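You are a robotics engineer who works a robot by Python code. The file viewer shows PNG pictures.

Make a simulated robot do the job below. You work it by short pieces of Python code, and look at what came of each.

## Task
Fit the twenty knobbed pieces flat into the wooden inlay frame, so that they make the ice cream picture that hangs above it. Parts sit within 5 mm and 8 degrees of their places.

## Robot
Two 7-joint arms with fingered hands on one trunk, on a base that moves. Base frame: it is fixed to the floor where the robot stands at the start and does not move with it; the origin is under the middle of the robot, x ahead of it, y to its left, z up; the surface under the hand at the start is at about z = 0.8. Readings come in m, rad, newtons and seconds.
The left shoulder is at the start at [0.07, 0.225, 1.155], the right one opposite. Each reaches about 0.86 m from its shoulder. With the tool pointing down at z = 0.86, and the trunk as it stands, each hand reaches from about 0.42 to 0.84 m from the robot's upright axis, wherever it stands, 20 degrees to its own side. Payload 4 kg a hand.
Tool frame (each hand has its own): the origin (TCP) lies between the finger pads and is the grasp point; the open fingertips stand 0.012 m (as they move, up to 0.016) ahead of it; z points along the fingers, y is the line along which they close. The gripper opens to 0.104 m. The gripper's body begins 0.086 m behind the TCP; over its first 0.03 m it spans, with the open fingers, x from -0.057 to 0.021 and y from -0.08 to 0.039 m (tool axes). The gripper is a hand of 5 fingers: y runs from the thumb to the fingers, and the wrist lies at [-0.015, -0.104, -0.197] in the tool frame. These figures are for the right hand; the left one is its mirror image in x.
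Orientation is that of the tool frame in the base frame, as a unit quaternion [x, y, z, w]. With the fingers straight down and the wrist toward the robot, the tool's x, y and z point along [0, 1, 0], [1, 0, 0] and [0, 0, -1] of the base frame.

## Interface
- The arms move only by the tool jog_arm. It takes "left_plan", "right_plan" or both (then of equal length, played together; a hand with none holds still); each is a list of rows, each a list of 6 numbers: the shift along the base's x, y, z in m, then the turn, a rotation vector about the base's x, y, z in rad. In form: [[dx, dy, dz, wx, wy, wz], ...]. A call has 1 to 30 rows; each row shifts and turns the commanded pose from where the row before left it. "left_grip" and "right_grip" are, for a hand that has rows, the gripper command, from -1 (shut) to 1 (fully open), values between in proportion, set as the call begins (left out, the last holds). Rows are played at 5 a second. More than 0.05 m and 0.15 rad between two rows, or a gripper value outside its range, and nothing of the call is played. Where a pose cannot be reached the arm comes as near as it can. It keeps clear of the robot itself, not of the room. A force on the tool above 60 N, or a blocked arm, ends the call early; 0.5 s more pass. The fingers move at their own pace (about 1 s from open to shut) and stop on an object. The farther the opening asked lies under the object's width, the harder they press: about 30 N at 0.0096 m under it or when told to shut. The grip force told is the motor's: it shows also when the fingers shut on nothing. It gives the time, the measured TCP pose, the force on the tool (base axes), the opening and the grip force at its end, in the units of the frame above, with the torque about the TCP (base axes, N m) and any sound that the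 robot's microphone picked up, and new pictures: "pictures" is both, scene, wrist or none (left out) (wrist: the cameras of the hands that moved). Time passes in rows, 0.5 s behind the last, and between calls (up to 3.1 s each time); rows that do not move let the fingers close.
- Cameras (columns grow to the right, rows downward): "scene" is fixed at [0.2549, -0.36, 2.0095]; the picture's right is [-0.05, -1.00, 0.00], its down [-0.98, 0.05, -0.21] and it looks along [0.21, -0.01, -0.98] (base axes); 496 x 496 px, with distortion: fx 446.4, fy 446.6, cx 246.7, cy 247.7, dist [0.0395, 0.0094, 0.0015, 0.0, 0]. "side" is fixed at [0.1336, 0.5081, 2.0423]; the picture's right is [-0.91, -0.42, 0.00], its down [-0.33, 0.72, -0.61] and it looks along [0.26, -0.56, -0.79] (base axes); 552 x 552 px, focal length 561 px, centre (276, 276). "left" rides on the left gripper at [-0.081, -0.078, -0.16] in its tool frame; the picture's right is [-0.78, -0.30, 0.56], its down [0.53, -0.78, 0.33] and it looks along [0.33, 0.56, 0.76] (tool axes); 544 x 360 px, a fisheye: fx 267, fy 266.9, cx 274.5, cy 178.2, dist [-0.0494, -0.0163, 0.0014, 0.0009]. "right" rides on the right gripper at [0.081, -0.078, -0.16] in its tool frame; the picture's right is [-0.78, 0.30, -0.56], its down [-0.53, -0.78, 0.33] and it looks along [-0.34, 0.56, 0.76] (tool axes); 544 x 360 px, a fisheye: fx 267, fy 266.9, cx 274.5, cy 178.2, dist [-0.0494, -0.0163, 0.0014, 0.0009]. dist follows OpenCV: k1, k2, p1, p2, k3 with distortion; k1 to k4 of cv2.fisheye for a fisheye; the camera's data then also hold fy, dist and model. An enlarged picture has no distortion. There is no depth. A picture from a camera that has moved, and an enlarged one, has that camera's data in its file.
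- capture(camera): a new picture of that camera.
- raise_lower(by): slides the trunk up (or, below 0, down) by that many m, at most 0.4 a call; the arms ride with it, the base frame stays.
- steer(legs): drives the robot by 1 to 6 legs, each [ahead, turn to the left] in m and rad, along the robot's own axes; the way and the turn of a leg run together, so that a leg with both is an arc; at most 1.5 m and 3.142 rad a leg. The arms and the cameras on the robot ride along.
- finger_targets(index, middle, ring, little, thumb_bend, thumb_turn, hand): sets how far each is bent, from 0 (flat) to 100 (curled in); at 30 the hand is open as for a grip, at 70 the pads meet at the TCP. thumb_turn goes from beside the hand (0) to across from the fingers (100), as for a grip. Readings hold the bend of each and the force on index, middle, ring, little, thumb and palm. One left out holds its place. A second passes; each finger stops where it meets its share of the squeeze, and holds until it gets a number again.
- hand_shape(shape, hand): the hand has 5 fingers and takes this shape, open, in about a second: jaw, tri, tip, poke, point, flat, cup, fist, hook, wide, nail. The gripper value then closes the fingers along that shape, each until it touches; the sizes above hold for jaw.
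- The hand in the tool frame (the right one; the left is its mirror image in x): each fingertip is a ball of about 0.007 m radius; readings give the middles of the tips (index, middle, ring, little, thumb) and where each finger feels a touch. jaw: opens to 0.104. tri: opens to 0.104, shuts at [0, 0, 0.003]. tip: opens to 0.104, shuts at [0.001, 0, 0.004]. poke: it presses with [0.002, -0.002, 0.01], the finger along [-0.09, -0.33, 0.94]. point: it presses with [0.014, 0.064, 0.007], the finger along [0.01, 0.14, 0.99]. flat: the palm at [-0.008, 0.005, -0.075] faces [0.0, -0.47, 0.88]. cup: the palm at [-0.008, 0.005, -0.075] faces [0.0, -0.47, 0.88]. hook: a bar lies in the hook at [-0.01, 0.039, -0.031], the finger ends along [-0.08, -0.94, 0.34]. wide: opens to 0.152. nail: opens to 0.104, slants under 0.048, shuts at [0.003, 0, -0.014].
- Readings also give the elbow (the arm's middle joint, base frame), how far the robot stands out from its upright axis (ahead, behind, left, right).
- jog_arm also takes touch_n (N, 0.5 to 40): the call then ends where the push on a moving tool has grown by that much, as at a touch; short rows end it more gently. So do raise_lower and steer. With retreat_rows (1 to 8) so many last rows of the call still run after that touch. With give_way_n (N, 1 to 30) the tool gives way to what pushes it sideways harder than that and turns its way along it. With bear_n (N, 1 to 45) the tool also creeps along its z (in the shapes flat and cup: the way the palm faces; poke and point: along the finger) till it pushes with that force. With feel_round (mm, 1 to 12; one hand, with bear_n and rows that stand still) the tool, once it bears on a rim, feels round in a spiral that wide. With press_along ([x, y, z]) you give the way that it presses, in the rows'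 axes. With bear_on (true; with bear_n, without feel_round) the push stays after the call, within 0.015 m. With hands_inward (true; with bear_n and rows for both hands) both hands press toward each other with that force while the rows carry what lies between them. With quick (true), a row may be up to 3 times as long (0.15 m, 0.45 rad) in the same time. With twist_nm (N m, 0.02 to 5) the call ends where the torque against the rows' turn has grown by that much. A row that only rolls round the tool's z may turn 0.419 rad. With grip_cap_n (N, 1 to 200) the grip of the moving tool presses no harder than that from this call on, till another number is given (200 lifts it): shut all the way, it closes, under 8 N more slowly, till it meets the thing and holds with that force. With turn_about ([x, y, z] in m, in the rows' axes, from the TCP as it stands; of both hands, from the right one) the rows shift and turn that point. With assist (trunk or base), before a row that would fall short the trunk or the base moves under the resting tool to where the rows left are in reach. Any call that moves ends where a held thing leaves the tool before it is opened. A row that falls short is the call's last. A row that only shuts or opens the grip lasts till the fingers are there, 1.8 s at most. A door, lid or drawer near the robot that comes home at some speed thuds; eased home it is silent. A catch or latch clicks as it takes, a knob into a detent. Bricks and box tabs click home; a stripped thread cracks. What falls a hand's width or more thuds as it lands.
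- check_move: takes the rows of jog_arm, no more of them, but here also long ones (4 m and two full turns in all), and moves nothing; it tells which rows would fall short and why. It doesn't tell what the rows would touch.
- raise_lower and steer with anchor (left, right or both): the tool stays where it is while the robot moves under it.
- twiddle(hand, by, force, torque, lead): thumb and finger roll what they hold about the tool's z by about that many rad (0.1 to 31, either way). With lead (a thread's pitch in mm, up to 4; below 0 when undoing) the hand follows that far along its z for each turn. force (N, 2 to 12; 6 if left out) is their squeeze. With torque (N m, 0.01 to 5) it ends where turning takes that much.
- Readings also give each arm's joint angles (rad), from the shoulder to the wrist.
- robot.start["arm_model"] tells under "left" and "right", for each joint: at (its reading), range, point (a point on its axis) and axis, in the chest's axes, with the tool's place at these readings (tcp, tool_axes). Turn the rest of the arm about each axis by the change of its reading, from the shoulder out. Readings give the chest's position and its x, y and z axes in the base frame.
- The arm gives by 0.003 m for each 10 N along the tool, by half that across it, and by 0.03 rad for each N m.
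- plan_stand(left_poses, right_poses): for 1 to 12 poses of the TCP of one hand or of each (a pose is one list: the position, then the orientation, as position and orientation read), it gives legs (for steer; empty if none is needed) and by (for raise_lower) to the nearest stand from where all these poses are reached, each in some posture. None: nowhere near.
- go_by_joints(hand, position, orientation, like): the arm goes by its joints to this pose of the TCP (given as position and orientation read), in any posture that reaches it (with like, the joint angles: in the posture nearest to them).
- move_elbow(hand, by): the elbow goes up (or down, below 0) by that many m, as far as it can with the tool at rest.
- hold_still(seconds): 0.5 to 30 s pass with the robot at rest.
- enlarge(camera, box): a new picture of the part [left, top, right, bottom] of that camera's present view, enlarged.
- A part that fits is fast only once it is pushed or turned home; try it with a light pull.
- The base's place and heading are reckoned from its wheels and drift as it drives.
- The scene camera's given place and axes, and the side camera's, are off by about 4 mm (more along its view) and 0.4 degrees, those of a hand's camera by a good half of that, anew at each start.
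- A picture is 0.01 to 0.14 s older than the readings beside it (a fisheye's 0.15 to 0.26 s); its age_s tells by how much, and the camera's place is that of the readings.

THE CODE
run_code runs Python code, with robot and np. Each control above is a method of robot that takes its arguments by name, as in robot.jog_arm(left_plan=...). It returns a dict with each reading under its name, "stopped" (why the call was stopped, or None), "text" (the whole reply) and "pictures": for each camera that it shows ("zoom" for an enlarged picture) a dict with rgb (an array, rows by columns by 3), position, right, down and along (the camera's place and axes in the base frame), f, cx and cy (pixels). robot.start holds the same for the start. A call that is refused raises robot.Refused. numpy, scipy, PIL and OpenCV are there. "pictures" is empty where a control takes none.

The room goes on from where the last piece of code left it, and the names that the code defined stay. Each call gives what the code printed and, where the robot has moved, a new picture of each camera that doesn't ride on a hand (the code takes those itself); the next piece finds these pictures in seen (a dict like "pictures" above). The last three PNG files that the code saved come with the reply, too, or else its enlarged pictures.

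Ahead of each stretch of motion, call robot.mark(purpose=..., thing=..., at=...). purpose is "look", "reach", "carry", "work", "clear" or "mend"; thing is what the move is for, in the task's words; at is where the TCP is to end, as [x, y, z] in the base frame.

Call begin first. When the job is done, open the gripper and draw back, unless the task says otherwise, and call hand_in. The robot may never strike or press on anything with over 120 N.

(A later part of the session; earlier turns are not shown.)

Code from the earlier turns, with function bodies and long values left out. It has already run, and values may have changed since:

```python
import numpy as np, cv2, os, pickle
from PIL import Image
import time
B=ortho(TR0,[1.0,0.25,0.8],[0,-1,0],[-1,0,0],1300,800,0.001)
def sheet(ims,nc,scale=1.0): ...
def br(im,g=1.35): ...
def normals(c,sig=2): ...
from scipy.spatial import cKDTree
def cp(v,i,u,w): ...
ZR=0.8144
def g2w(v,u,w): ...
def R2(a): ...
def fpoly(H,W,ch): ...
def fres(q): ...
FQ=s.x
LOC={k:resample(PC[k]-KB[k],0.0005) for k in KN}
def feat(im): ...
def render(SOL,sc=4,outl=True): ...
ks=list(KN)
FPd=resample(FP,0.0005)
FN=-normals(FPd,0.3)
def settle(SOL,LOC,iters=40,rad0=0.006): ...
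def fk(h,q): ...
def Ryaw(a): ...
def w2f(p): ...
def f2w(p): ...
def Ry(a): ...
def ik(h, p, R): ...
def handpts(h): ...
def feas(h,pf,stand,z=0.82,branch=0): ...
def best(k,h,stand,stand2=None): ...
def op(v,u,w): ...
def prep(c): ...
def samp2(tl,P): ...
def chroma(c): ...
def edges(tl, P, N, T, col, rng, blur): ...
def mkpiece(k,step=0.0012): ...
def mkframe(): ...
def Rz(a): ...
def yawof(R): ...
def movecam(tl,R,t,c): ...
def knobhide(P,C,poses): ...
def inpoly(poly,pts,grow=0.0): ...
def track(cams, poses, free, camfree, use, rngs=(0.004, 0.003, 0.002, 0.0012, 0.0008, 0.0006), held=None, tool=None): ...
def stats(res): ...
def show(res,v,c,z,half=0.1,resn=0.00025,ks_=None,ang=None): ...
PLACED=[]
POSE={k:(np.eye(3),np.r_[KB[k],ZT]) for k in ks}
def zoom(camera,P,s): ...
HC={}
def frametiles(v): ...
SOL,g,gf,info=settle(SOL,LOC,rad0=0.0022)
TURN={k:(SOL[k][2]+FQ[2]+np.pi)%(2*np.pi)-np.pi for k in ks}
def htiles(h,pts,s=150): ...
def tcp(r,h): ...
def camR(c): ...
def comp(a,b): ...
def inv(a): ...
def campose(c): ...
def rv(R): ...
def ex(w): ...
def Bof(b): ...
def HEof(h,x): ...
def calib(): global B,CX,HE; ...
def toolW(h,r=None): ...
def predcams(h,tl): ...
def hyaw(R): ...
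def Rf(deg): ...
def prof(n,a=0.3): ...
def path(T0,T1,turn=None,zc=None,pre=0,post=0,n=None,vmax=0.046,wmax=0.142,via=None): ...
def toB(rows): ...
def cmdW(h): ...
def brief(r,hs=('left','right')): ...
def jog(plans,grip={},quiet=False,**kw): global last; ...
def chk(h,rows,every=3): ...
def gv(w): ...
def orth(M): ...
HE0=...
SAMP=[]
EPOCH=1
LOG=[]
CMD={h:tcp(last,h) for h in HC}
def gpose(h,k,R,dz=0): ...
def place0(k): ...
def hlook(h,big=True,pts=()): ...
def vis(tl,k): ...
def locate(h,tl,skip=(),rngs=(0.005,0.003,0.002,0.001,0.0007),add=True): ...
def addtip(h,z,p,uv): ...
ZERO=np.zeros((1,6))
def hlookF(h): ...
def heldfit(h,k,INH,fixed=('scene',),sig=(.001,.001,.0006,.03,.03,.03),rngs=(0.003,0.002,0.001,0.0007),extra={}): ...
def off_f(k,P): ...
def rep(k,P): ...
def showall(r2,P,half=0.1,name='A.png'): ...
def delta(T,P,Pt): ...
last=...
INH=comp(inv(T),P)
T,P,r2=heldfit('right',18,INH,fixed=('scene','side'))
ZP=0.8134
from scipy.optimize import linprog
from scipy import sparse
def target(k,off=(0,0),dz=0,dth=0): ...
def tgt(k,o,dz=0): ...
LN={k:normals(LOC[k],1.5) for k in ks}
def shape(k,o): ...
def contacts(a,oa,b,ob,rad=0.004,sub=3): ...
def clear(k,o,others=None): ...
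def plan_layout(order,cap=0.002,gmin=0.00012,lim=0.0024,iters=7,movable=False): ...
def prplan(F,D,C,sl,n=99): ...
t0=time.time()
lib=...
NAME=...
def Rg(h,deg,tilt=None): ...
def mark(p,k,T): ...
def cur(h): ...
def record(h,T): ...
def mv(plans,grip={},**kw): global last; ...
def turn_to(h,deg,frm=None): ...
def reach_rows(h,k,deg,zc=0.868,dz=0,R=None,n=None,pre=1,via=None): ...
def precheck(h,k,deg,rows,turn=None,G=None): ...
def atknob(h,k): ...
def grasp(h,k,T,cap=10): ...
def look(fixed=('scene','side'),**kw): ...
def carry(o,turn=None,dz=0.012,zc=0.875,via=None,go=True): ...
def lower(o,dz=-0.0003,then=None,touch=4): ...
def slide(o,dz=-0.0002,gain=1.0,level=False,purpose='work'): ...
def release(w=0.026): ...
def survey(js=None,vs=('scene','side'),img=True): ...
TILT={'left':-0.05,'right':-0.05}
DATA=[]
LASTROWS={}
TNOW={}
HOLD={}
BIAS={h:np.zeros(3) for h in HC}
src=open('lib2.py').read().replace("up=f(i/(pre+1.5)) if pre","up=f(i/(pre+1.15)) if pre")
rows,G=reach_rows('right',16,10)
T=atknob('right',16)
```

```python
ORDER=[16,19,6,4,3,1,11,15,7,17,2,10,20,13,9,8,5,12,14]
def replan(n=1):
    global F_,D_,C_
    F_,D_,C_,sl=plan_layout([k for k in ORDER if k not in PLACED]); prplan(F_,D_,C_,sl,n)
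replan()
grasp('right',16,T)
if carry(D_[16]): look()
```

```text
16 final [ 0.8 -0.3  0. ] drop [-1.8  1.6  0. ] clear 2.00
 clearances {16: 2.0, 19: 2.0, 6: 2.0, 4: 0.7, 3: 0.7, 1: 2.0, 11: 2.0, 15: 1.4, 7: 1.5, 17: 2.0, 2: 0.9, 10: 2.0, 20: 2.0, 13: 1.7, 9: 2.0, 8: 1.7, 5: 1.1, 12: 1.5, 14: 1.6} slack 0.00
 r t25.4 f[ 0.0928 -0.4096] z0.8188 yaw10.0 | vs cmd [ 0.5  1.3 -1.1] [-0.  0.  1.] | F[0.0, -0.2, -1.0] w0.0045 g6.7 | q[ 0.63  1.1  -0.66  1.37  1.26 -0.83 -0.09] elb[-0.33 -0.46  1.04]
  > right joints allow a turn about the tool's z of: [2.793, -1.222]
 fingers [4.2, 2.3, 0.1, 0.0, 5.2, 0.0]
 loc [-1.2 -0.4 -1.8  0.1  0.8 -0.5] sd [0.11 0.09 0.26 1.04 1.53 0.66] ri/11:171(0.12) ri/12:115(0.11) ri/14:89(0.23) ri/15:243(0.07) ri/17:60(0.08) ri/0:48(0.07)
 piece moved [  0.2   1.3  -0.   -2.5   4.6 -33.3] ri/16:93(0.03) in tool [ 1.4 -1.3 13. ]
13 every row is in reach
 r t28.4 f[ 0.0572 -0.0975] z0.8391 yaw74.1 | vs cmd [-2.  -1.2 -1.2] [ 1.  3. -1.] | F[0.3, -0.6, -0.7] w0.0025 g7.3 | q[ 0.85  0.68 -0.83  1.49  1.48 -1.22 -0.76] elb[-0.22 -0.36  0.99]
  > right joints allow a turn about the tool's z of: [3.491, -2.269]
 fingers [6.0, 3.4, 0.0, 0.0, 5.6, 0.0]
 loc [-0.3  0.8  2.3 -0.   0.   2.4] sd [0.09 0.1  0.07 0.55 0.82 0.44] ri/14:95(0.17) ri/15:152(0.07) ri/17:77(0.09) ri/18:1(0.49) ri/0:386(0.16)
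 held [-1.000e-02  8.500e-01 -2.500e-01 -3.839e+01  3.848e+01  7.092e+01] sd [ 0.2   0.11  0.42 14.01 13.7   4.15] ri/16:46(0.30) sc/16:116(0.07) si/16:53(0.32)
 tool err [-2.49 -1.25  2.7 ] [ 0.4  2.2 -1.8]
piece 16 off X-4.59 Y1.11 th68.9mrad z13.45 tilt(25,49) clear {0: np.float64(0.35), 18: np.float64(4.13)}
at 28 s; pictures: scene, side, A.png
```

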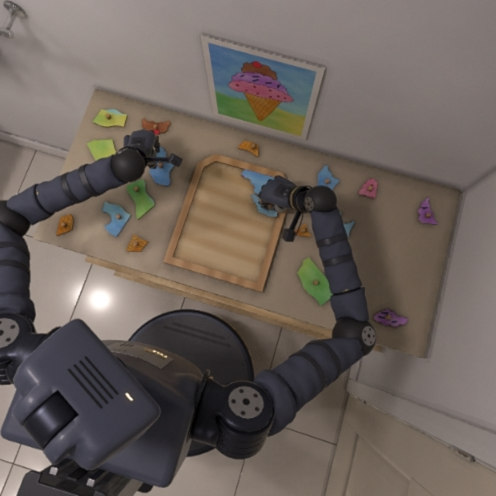

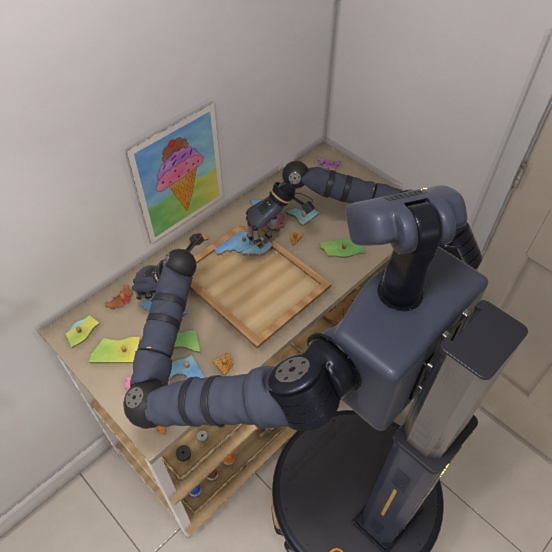

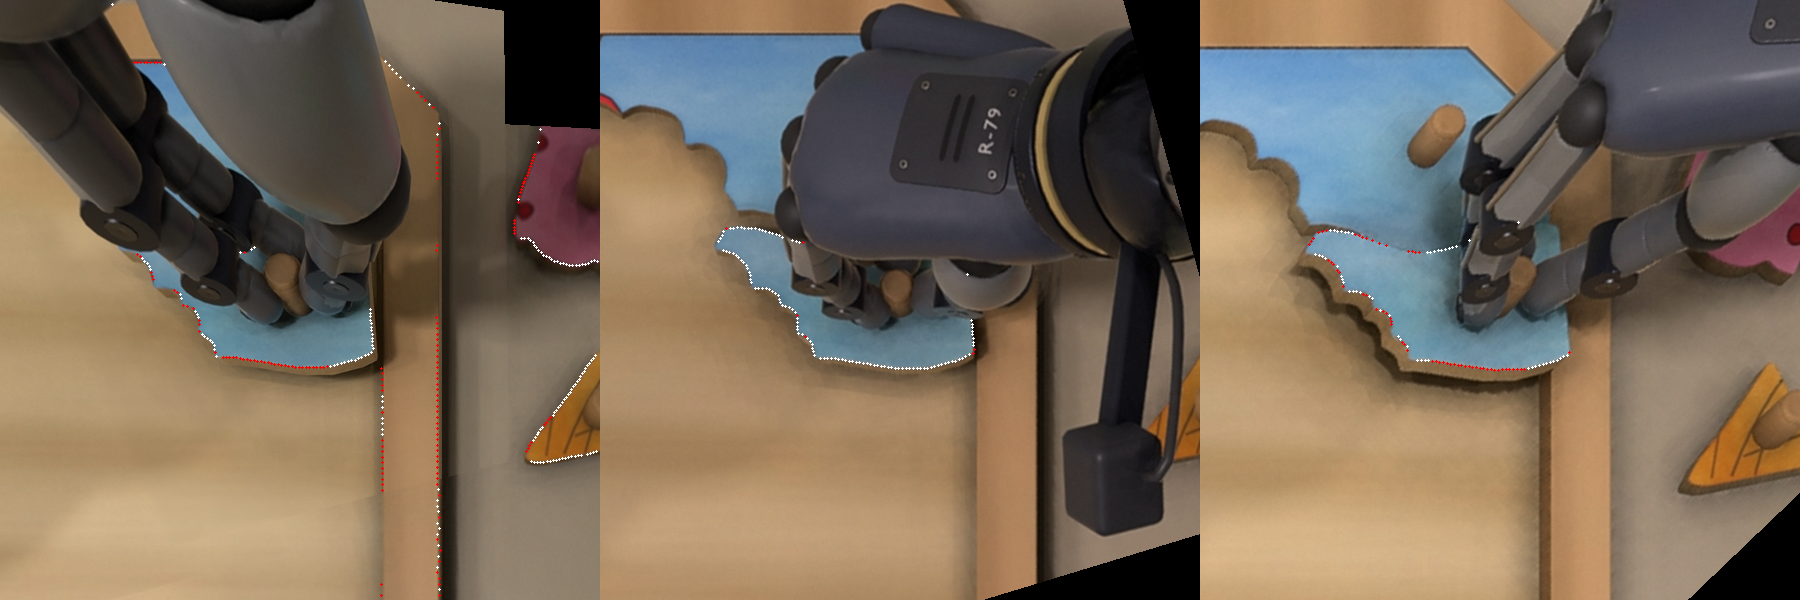

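```python
print(LOG[-2]['right_fingertips'],LOG[-2]['right_bend']); print(last['right_fingertips'],last['right_bend'])
SAMP.pop(); DATA.pop()
last=robot.hold_still(seconds=0.5); brief(last,['right']); print(last['right_fingertips'],last['right_bend'],last['right_finger forces'])
look()
Tr=comp(campose(HC['right']),inv(HE0['right'])); z=zoom('right',Tr[1],90); Image.fromarray(cv2.resize(br(z['rgb'],1.7),None,fx=1.5,fy=1.5,interpolation=cv2.INTER_CUBIC)).save('B.png')
print('in hand',np.round(HOLD['INH'][1]*1e3,1),np.round(HOLD['INH'][0][:,2]*1e3))
```

```text
[[0.0085, 0.0078, 0.004], [-0.01, 0.0034, 0.0027], [-0.0247, -0.0072, -0.0585], [-0.0364, -0.008, -0.0648], [-0.0001, -0.0108, 0.0031]] [69.0, 71.0, 97.0, 98.0, 66.0, 100.0]
[[0.0085, 0.0078, 0.004], [-0.0096, 0.0033, 0.0045], [-0.0255, -0.005, -0.0661], [-0.0371, -0.0063, -0.0702], [-0.0001, -0.0108, 0.0031]] [69.0, 71.0, 100.0, 100.0, 66.0, 100.0]
 r t28.9 f[ 0.057  -0.0977] z0.8392 yaw74.1 | vs cmd [-2.2 -1.3 -1.1] [ 2.  1. -1.] | F[-0.5, -1.2, 0.3] w0.0025 g7.2 | q[ 0.85  0.68 -0.83  1.49  1.48 -1.22 -0.76] elb[-0.23 -0.36  0.99]
[[0.0085, 0.0078, 0.004], [-0.0096, 0.0033, 0.0045], [-0.0255, -0.005, -0.0661], [-0.0371, -0.0063, -0.0702], [-0.0001, -0.0108, 0.0031]] [69.0, 71.0, 100.0, 100.0, 66.0, 100.0] [6.1, 3.4, 0.1, 0.1, 5.7, 0.1]
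 loc [ 1.   1.6  0.  -4.4  1.  -0.2] sd [0.1  0.12 0.11 0.72 0.93 0.48] ri/14:63(0.22) ri/15:113(0.10) ri/17:61(0.17) ri/18:1(0.43) ri/0:382(0.16)
 held [ 0.19 -0.05  0.06 17.64  0.99  1.3 ] sd [0.16 0.1  0.2  6.7  8.78 3.94] ri/16:101(0.07) sc/16:68(0.19) si/16:80(0.26)
piece 16 off X-3.62 Y2.21 th67.2mrad z11.33 tilt(32,37) clear {0: np.float64(1.51), 18: np.float64(2.87)}
in hand [ 1.7 -0.5 13.2] [ -16.   95. -995.]
at 29 s; pictures: scene, side, A.png, B.png
```

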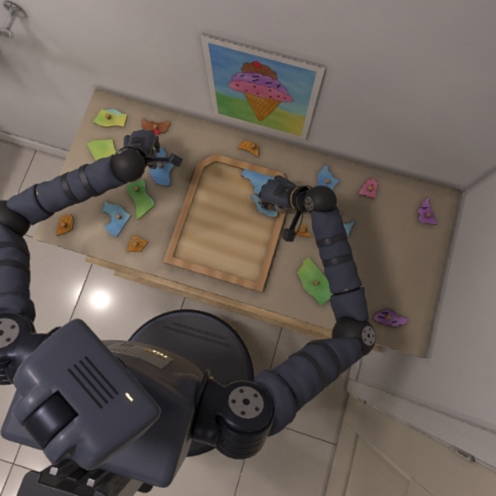

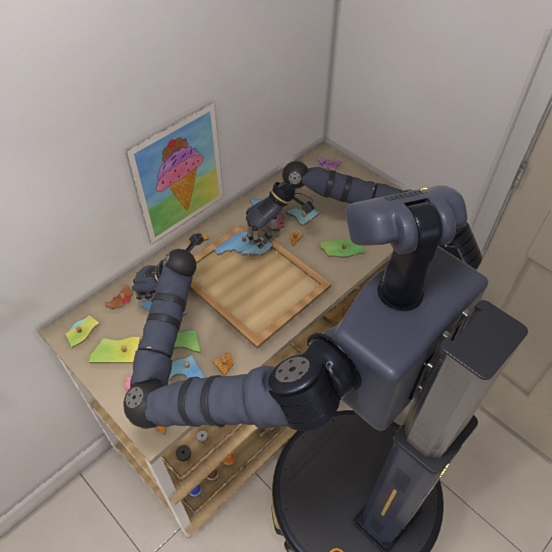

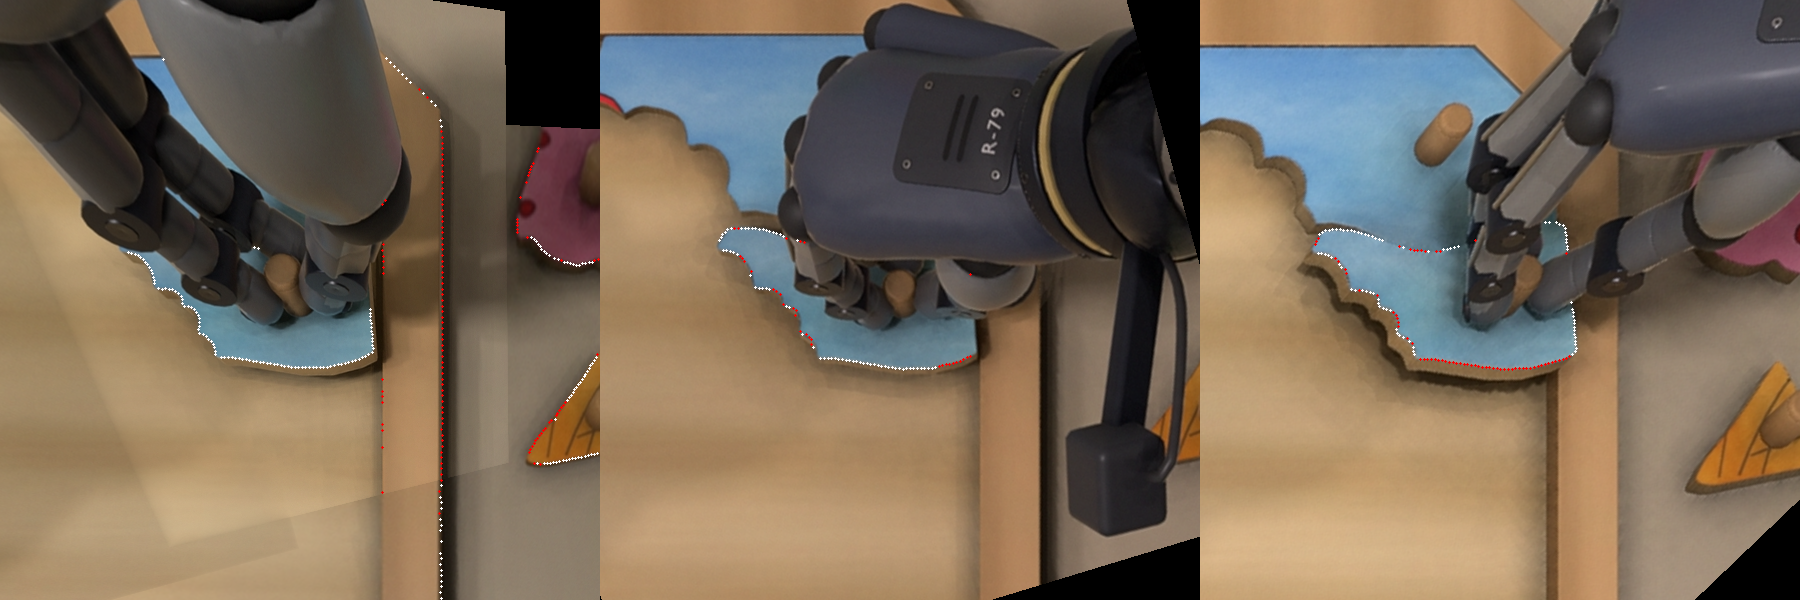

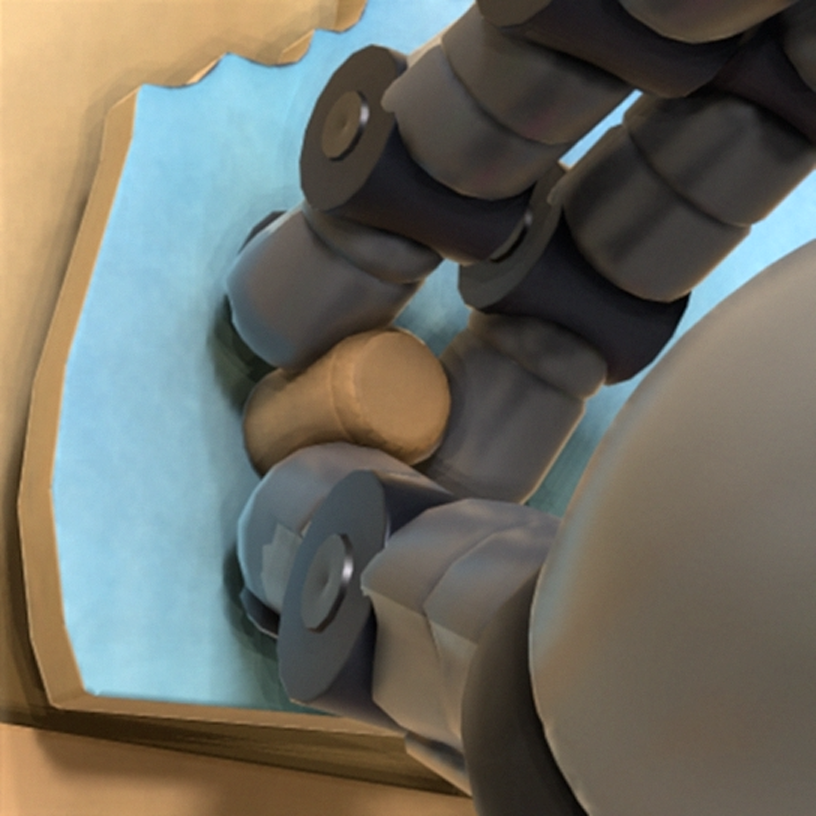

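```python
FT={v:frametiles(v) for v in['scene','side']}
poses=dict(POSE); poses[16]=HOLD['P']
q0=track(FT,poses,{0:(.002,.002,1e-6,1e-6,1e-6,.01),14:(.002,.002,1e-6,1e-6,1e-6,.02),17:(.002,.002,1e-6,1e-6,1e-6,.02)},{},{v:[0,14,17] for v in FT},rngs=(0.002,0.001,0.0007),held=16); print({k:np.round(v*1e3,2) for k,v in q0['d'].items()},stats(q0))
r2=HOLD['r2']
Image.fromarray(show(r2,'right',f2w(np.array([0,-0.07])),ZR,0.25,0.0004)).save('A.png')
tl=r2['cams']['right']; print([(t['f'],t['cx'],t['cy'],t['age_s'],np.round(t['position'],4)) for t in tl])
Image.fromarray(sheet([br(t['rgb']) for t in tl],2)).save('B.png')
```

```text
{0: array([-0.12, -0.01, -0.  , -0.  , -0.  , -0.33]), 14: array([ 0.15, -0.18,  0.  ,  0.  , -0.  , -1.07]), 17: array([-0.1 , -0.15,  0.  , -0.  ,  0.  , -1.  ])} sc/0:720(0.08) sc/17:31(0.09) si/0:699(0.09) si/14:81(0.08) si/17:82(0.08)
[(723.8, 326.4, 97.4, 0.241, array([ 0.5078, -0.4546,  0.9925])), (232.7, 498.7, 498.7, 0.241, array([ 0.5078, -0.4546,  0.9925])), (234.9, 503.6, 40.1, 0.241, array([ 0.5078, -0.4546,  0.9925])), (544.8, 286.2, 492.3, 0.241, array([ 0.5078, -0.4546,  0.9925]))]
at 29 s; pictures: A.png, B.png
```

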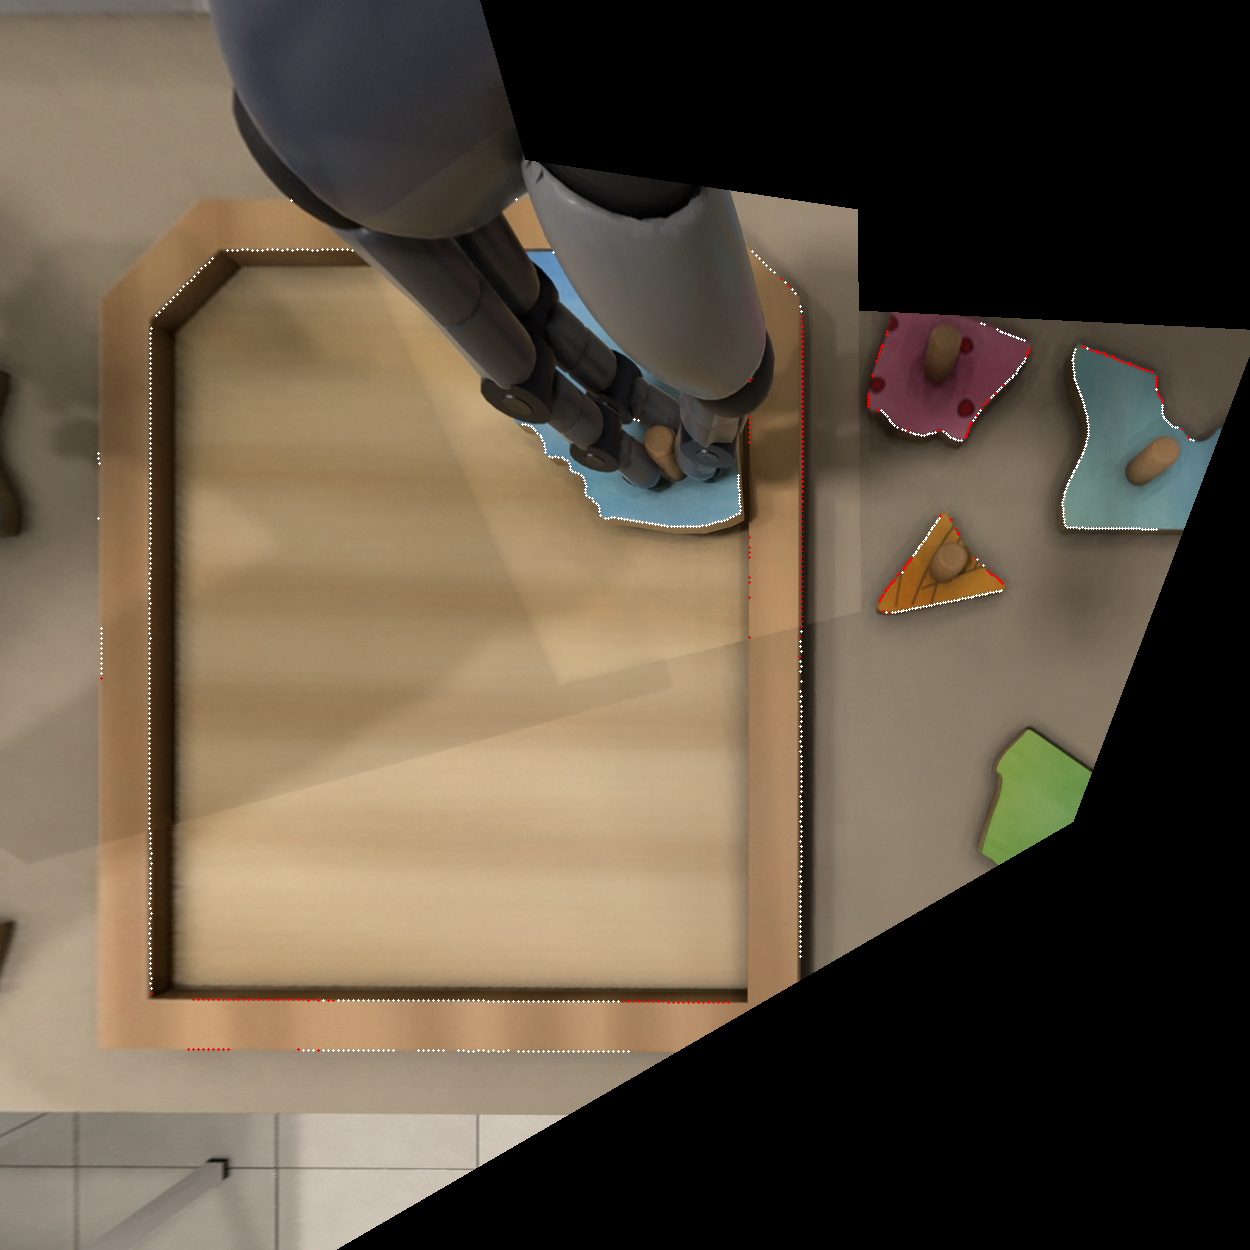

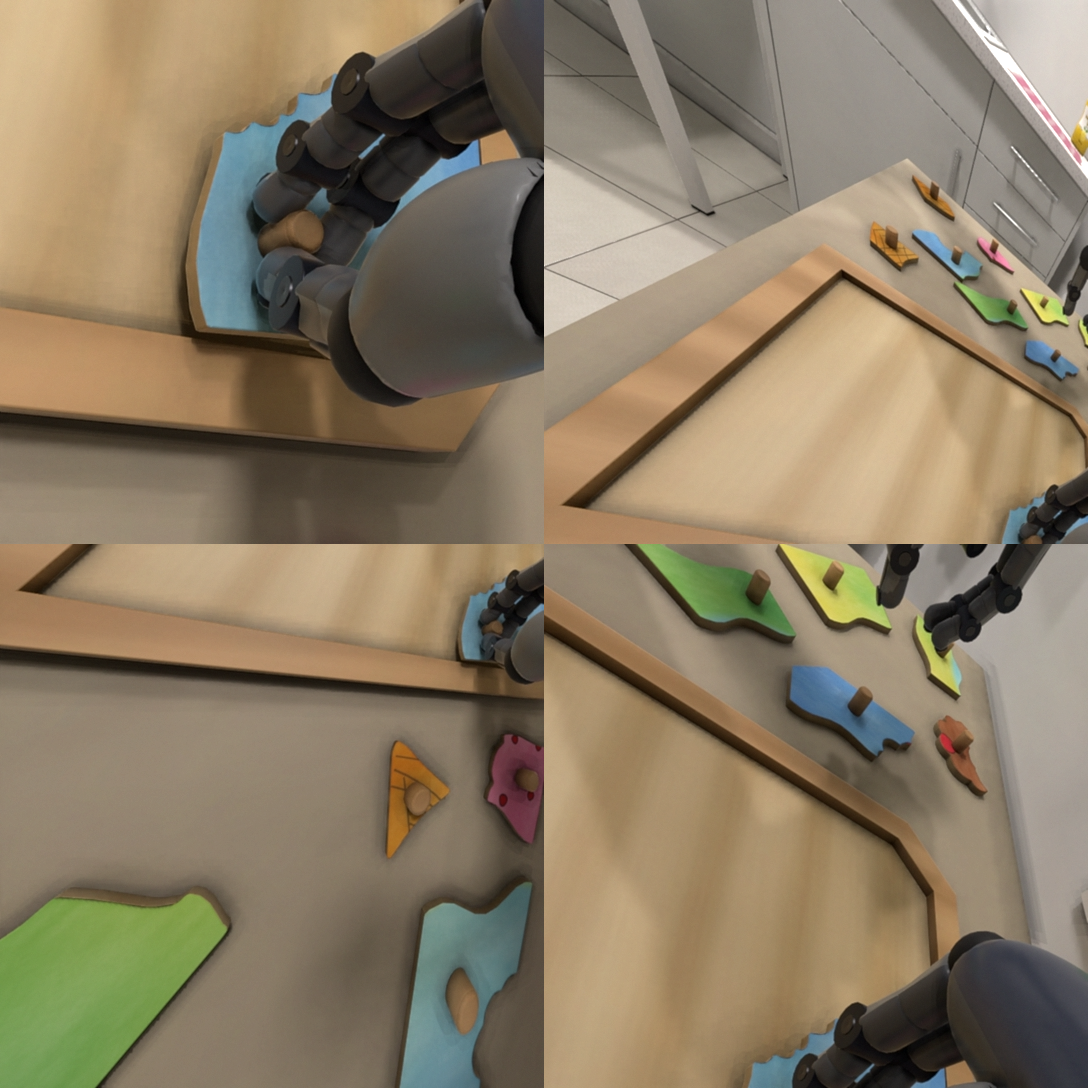

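```python
def cmp(a,b,box):
    u,v=np.meshgrid(np.arange(box[0],box[2]),np.arange(box[1],box[3]))
    x=((u-a['cx'])/a['f']*b['f']+b['cx']).astype(np.float32); y=((v-a['cy'])/a['f']*b['f']+b['cy']).astype(np.float32)
    A=a['rgb'][box[1]:box[3],box[0]:box[2]].mean(2).astype(np.float32); Bm=cv2.remap(cv2.GaussianBlur(b['rgb'].mean(2).astype(np.float32),(0,0),0.5*b['f']/a['f']),x,y,cv2.INTER_CUBIC)
    w=np.eye(2,3,dtype=np.float32); cc,w=cv2.findTransformECC(A,Bm,w,cv2.MOTION_TRANSLATION,(3,200,1e-6)); print(cc,w[:,2],'expected if +0.5 convention',0.5-0.5*a['f']/b['f'])
a=robot.enlarge(camera='right',box=[30,0,360,330])['pictures']['zoom']; b=robot.enlarge(camera='right',box=[200,170,320,290])['pictures']['zoom']
lo=(np.array([10,10])-[b['cx'],b['cy']])/b['f']*a['f']+[a['cx'],a['cy']]; hi=(np.array([534,534])-[b['cx'],b['cy']])/b['f']*a['f']+[a['cx'],a['cy']]
print(a['f'],b['f'],lo,hi); cmp(a,b,[int(lo[0])+1,int(lo[1])+1,min(543,int(hi[0])),min(543,int(hi[1]))])
a=robot.enlarge(camera='scene',box=[150,100,400,350])['pictures']['zoom']; b=robot.enlarge(camera='scene',box=[290,160,372,242])['pictures']['zoom']
lo=(np.array([10,10])-[b['cx'],b['cy']])/b['f']*a['f']+[a['cx'],a['cy']]; hi=(np.array([486,486])-[b['cx'],b['cy']])/b['f']*a['f']+[a['cx'],a['cy']]
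cmp(a,b,[int(lo[0])+1,int(lo[1])+1,int(hi[0]),int(hi[1])])
Image.fromarray(np.zeros((8,8,3),np.uint8)).save('A.png')
```

```text
126.8 1092.6 [233.47915065 268.94508512] [294.2911587  329.75709317]
0.9840710663540343 [0.37620622 0.25541914] expected if +0.5 convention 0.4419732747574593
0.9921058247422686 [0.28229862 0.1989192 ] expected if +0.5 convention 0.33572986360107937
at 29 s; pictures: A.png
```

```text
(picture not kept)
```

```python
src=open('lib1.py').read()
src=src.replace("    sc=np.minimum(g,4)*mi*(1-0.7*mo)*pk","""    gl=ndi.gaussian_filter1d(sq.mean(-1),sg,axis=1,order=1)*sg*2.5*1.4*1.73; pol=np.where(gl>0.4*g,0.35,1.0)
    in2=np.roll(sm,int(o*1.7),1); fl=np.exp(-0.5*((np.log((in2.mean(-1)+5)/(ins.mean(-1)+5))-0.15).clip(0)/0.15)**2)
    sc=np.minimum(g,4)*mi*(1-0.7*mo)*pk*pol*fl""").replace("pad=4.2*blur+0.0003","pad=5*blur+0.0005")
src=src.replace("px=np.median(dist[ok])/max(c['f'] for c in tl)","px=np.median(dist[ok])/np.median([c['f'] for c in tl])")
open('lib1.py','w').write(src); exec(src)
src=open('lib3.py').read()
a=src.index('def hlook'); b=src.index('def vis')
src=src[:a]+'''def hbox(h,x,y,s):
    z=robot.enlarge(camera=h,box=[int(x),int(y),int(x+s),int(y+s)])['pictures']['zoom']; z['cx']-=0.42; z['cy']-=0.3; return z
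def hlook(h,big=True,pts=()):
    HC[h]=robot.capture(camera=h)['pictures'][h]
    bx=[(185,140,170),(160,0,170),(75,40,150),(75,170,150),(185,230,130),(290,40,150)]
    return [hbox(h,x if h=='right' else 544-x-s,y,s) for x,y,s in bx]
'''+src[b:]
open('lib3.py','w').write(src); exec(src)
SAMP.pop(); DATA.pop(); look(); print([t['f'] for t in HOLD['r2']['cams']['right']])
Image.fromarray(show(HOLD['r2'],'right',f2w(np.array([0,-0.07])),ZR,0.25,0.0005)).save('B.png')
```

```text
loc [ 0.7  1.  -1.1  2.  -1.1  2.6] sd [0.11 0.09 0.18 0.89 0.82 0.56] ri/14:66(0.08) ri/17:58(0.05) ri/18:9(0.05) ri/0:307(0.04)
 held [ 0.14 -0.21  0.11  0.45 -7.77  1.76] sd [0.12 0.11 0.19 6.47 8.34 3.8 ] ri/16:100(0.05) sc/16:115(0.06) si/16:136(0.10)
piece 16 off X-3.47 Y1.43 th71.8mrad z10.34 tilt(25,27) clear {0: np.float64(0.63), 18: np.float64(2.93)}
[734.7, 615.2, 543.9, 536.3, 772.3, 676.4]
at 29 s; pictures: A.png, B.png
```

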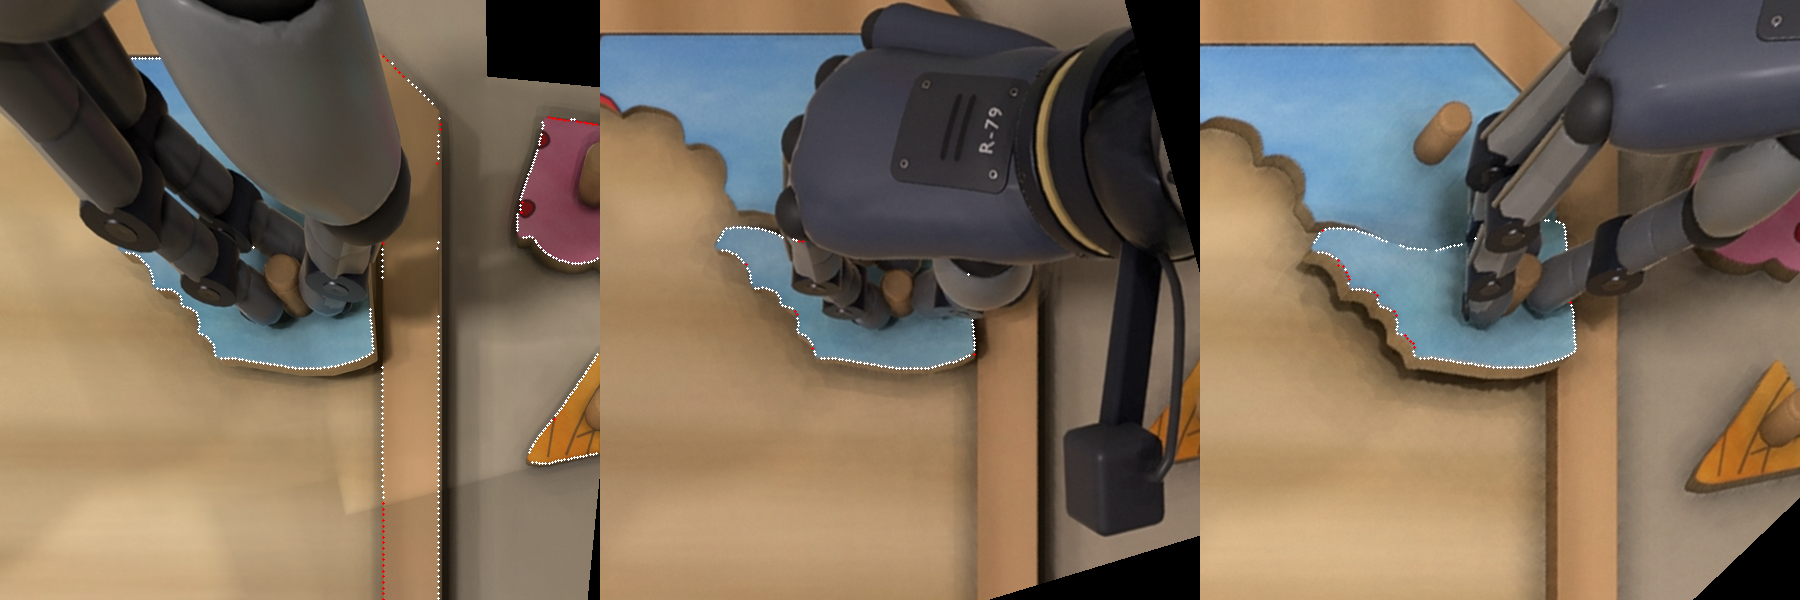

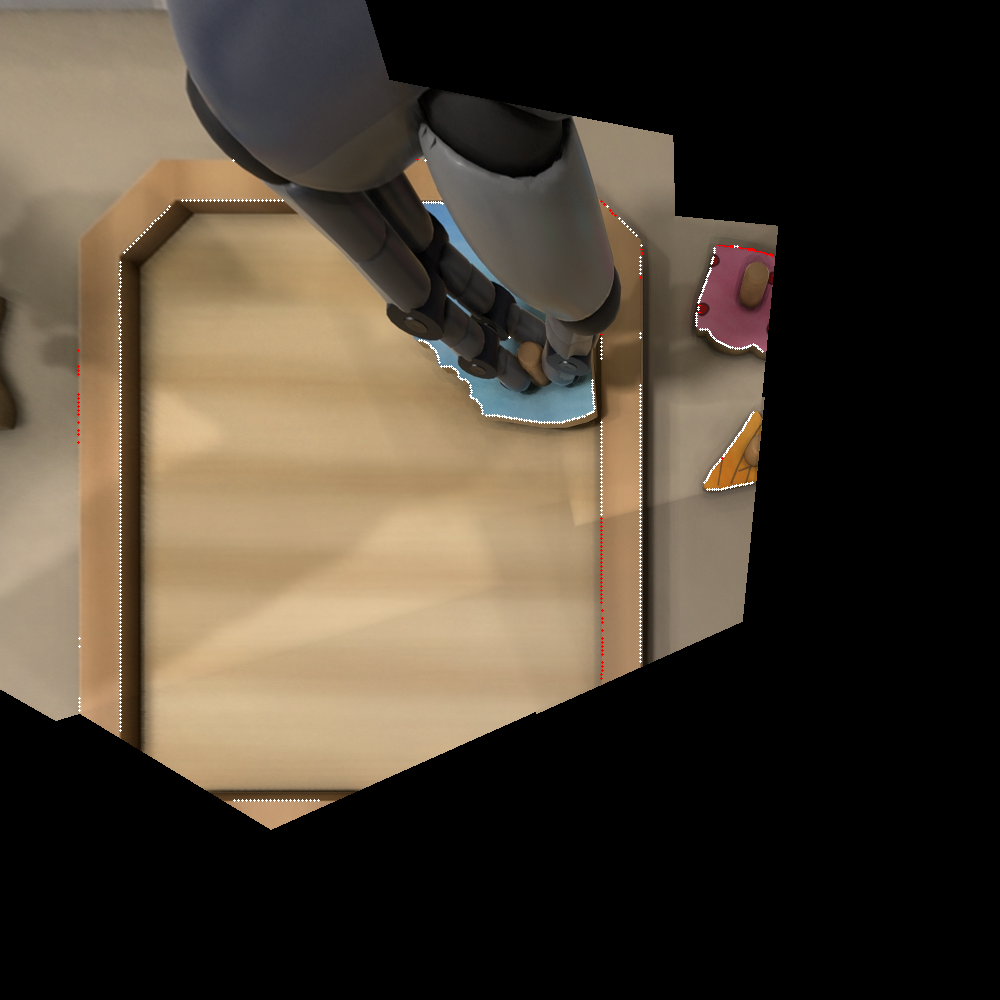

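```python
src=open('lib6.py').read()
src=src.replace("np.vstack([rows,ZERO])}); HOLD['Tt']=TG","np.vstack([rows,ZERO,ZERO])}); HOLD['Tt']=TG").replace("rows+[ZERO[0]])},touch_n=touch)","rows+[ZERO[0]]*2)},touch_n=touch)").replace("[d*0.6,d*0.4,d*0]","[d*0.6,d*0.4,d*0,d*0]")
src=src.replace("mv({h:np.zeros((1,6))},{h:gv(w)},quiet=True)","mv({h:np.zeros((1,6))},{h:gv(w)},quiet=True)")
open('lib6.py','w').write(src); exec(src)
src=open('lib5.py').read().replace("out[j]=round(c[:,0].min()*1e3,2)","out[j]=round(float(c[:,0].min()*1e3),2)"); open('lib5.py','w').write(src); exec(src)
src=open('lib2.py').read().replace("'stands','chest')","'stands','chest','left joints','right joints')"); open('lib2.py','w').write(src); exec(src)
lower(D_[16],then=F_[16]); look()
```

```text
r t30.9 f[ 0.0607 -0.0979] z0.8283 yaw70.2 | vs cmd [-1.7  0.5 -0.3] [ 1. -0.  2.] | F[0.2, 0.7, -0.5] w0.0037 g6.8 | q[ 0.8   0.7  -0.81  1.52  1.44 -1.13 -0.73] elb[-0.24 -0.37  0.98]
 loc [ 0.5  1.5 -1.   2.5 -1.   0.7] sd [0.11 0.08 0.17 0.75 0.83 0.46] ri/4:171(0.11) ri/14:65(0.06) ri/17:53(0.04) ri/18:32(0.06) ri/0:271(0.05)
 held [ -0.3   -0.31   0.18   3.38 -14.06  -1.85] sd [0.12 0.11 0.19 7.33 9.89 3.93] ri/16:97(0.07) sc/16:93(0.07) si/16:106(0.07)
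 tool err [0.27 0.14 0.37] [ 1.2 -3.   0.9]
piece 16 off X0.95 Y-0.55 th-1.0mrad z-0.75 tilt(-15,-9) clear {0: -0.11, 18: -0.06}
at 31 s; pictures: scene, side, A.png
```

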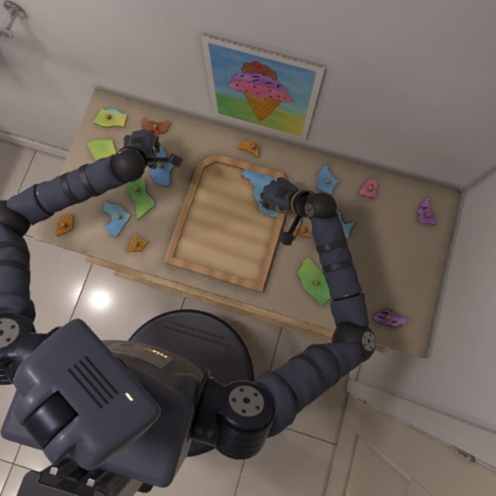

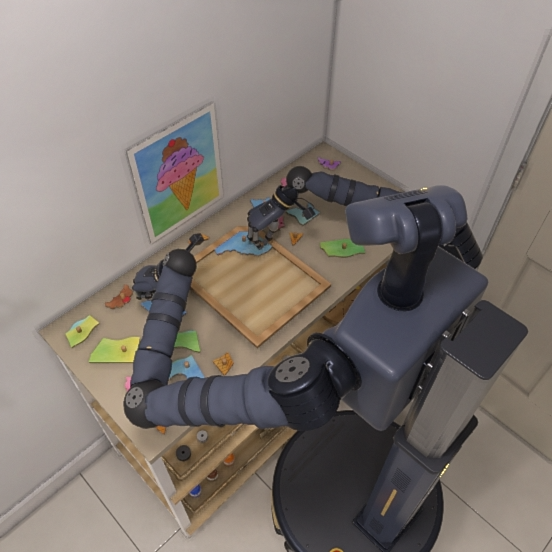

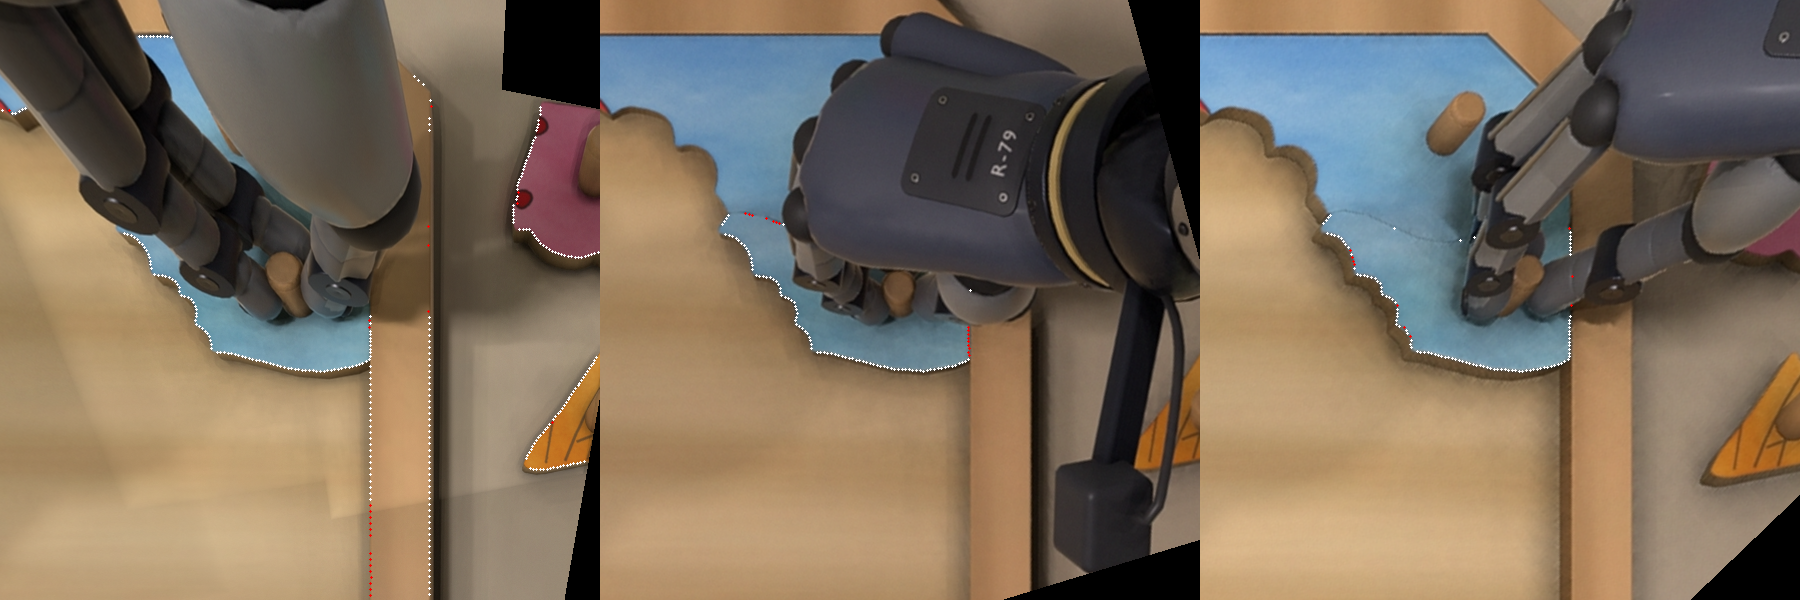

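```python
TILT={'left':-0.01,'right':-0.01}; GOFF={h:np.array([0.0003,-0.0005,0.0142]) for h in HC}
rows,G=reach_rows('right',19,120); precheck('right',19,120,rows)
release()
rows,G=reach_rows('right',19,120); mark('reach',19,G)
r=mv({'right':np.vstack([rows,ZERO,ZERO])},{'right':gv(0.028)})
T=atknob('right',19); survey()
```

```text
check 19 every row is in reach
 r t35.2 f[-0.1044 -0.2687] z0.8209 yaw120.2 | vs cmd [-0.2  1.1  1.3] [-0.  1.  3.] | F[-0.6, -0.3, 0.1] w0.0278 g0.2 | q[ 0.61  1.1  -0.73  1.66  1.84 -1.62 -1.68] elb[-0.33 -0.46  1.03]
 loc [-0.3 -1.9 -0.4  0.8  1.4 -1.6] sd [0.1  0.14 0.42 1.33 1.22 0.45] ri/19:137(0.03) ri/0:333(0.05)
 knob in tool [ 0.  -0.8 13.8]
  piece 18 off X0.07 Y-0.28 th-0.8mrad z-0.78 tilt(2,-0) chg [-0.   0.  -0.1] sd [0.09 0.1  0.16 2.24] 
  piece 16 off X-0.82 Y-0.29 th15.0mrad z-0.99 tilt(-6,1) chg [-1.8  0.3 15.9] sd [0.08 0.13 0.19 3.34]
at 35 s; pictures: scene, side, B.png
```

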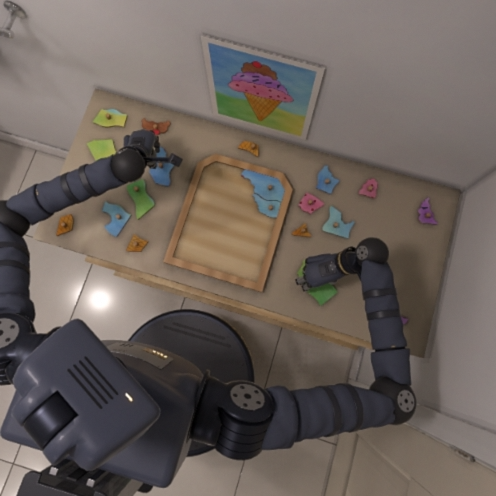

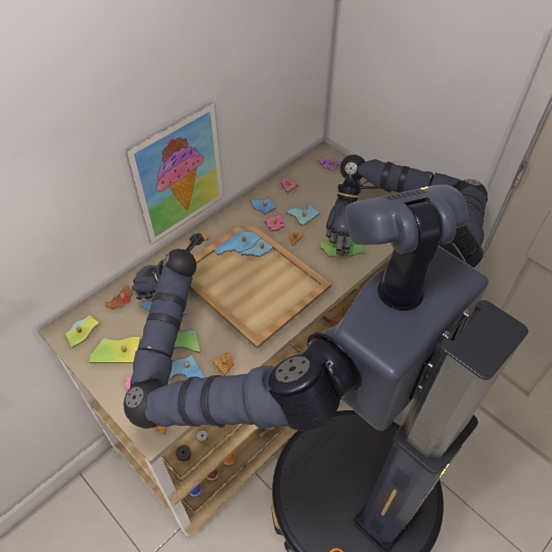

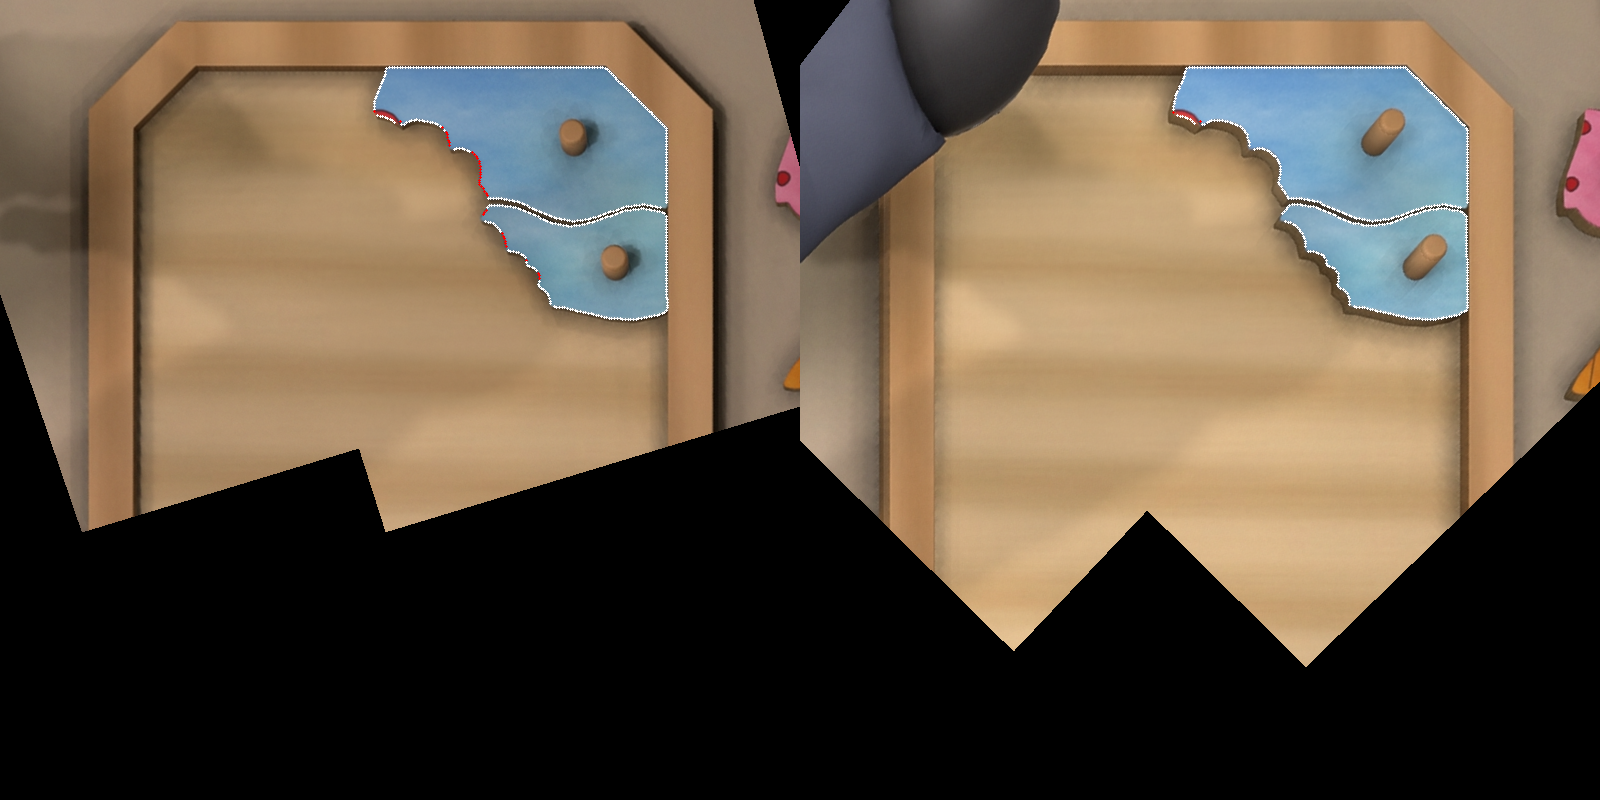

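```python
replan()
grasp('right',19,T,cap=5); print(last['right_fingertips'])
src=open('lib6.py').read().replace("TG=comp(tgt(k,o,dz),inv(HOLD['INH']))\n","I=HOLD['INH']; I=(ex([SAG[h],0,0])@I[0],I[1]); TG=comp(tgt(k,o,dz),inv(I))\n"); open('lib6.py','w').write(src); exec(src)
SAG={'left':0.025,'right':0.025}
print('sign check',np.round((ex([0.045,0,0])@np.diag([1,-1,-1.]))[:,2],3))
```

```text
19 final [-0.3  0.3  0. ] drop [ 1.6 -1.6  0. ] clear 2.00
 clearances {19: 2.0, 6: 2.0, 4: 0.7, 3: 0.7, 1: 2.0, 11: 2.0, 15: 0.7, 7: 1.3, 17: 2.0, 2: 1.1, 10: 2.0, 20: 2.0, 13: 2.0, 9: 2.0, 8: 1.7, 5: 1.1, 12: 1.4, 14: 1.0} slack 0.00
 r t36.9 f[-0.1044 -0.2688] z0.8210 yaw120.2 | vs cmd [-0.2  1.   1.4] [-2.  1.  3.] | F[0.5, -0.8, 0.9] w0.0047 g5.5 | q[ 0.61  1.1  -0.73  1.66  1.84 -1.62 -1.68] elb[-0.33 -0.46  1.03]
 fingers [3.8, 3.5, 0.2, 0.0, 5.0, 0.1]
 loc [ 0.4 -1.6 -1.3  0.7  0.9 -0.9] sd [0.65 2.03 1.81 2.94 1.7  1.52] ri/0:326(0.05)
 piece moved [ 0.6  1.6  0.  -1.3  0.9 -9.7] ri/19:151(0.04) in tool [-0.1  0.6 13. ]
[[0.009, 0.0078, 0.0039], [-0.0074, 0.008, 0.004], [-0.0255, -0.0068, -0.0597], [-0.0358, -0.0079, -0.0659], [-0.0007, -0.0111, 0.0029]]
sign check [ 0.     0.045 -0.999]
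at 37 s; pictures: scene, side, 295_zoom.png, 296_zoom.png, 297_zoom.png
```

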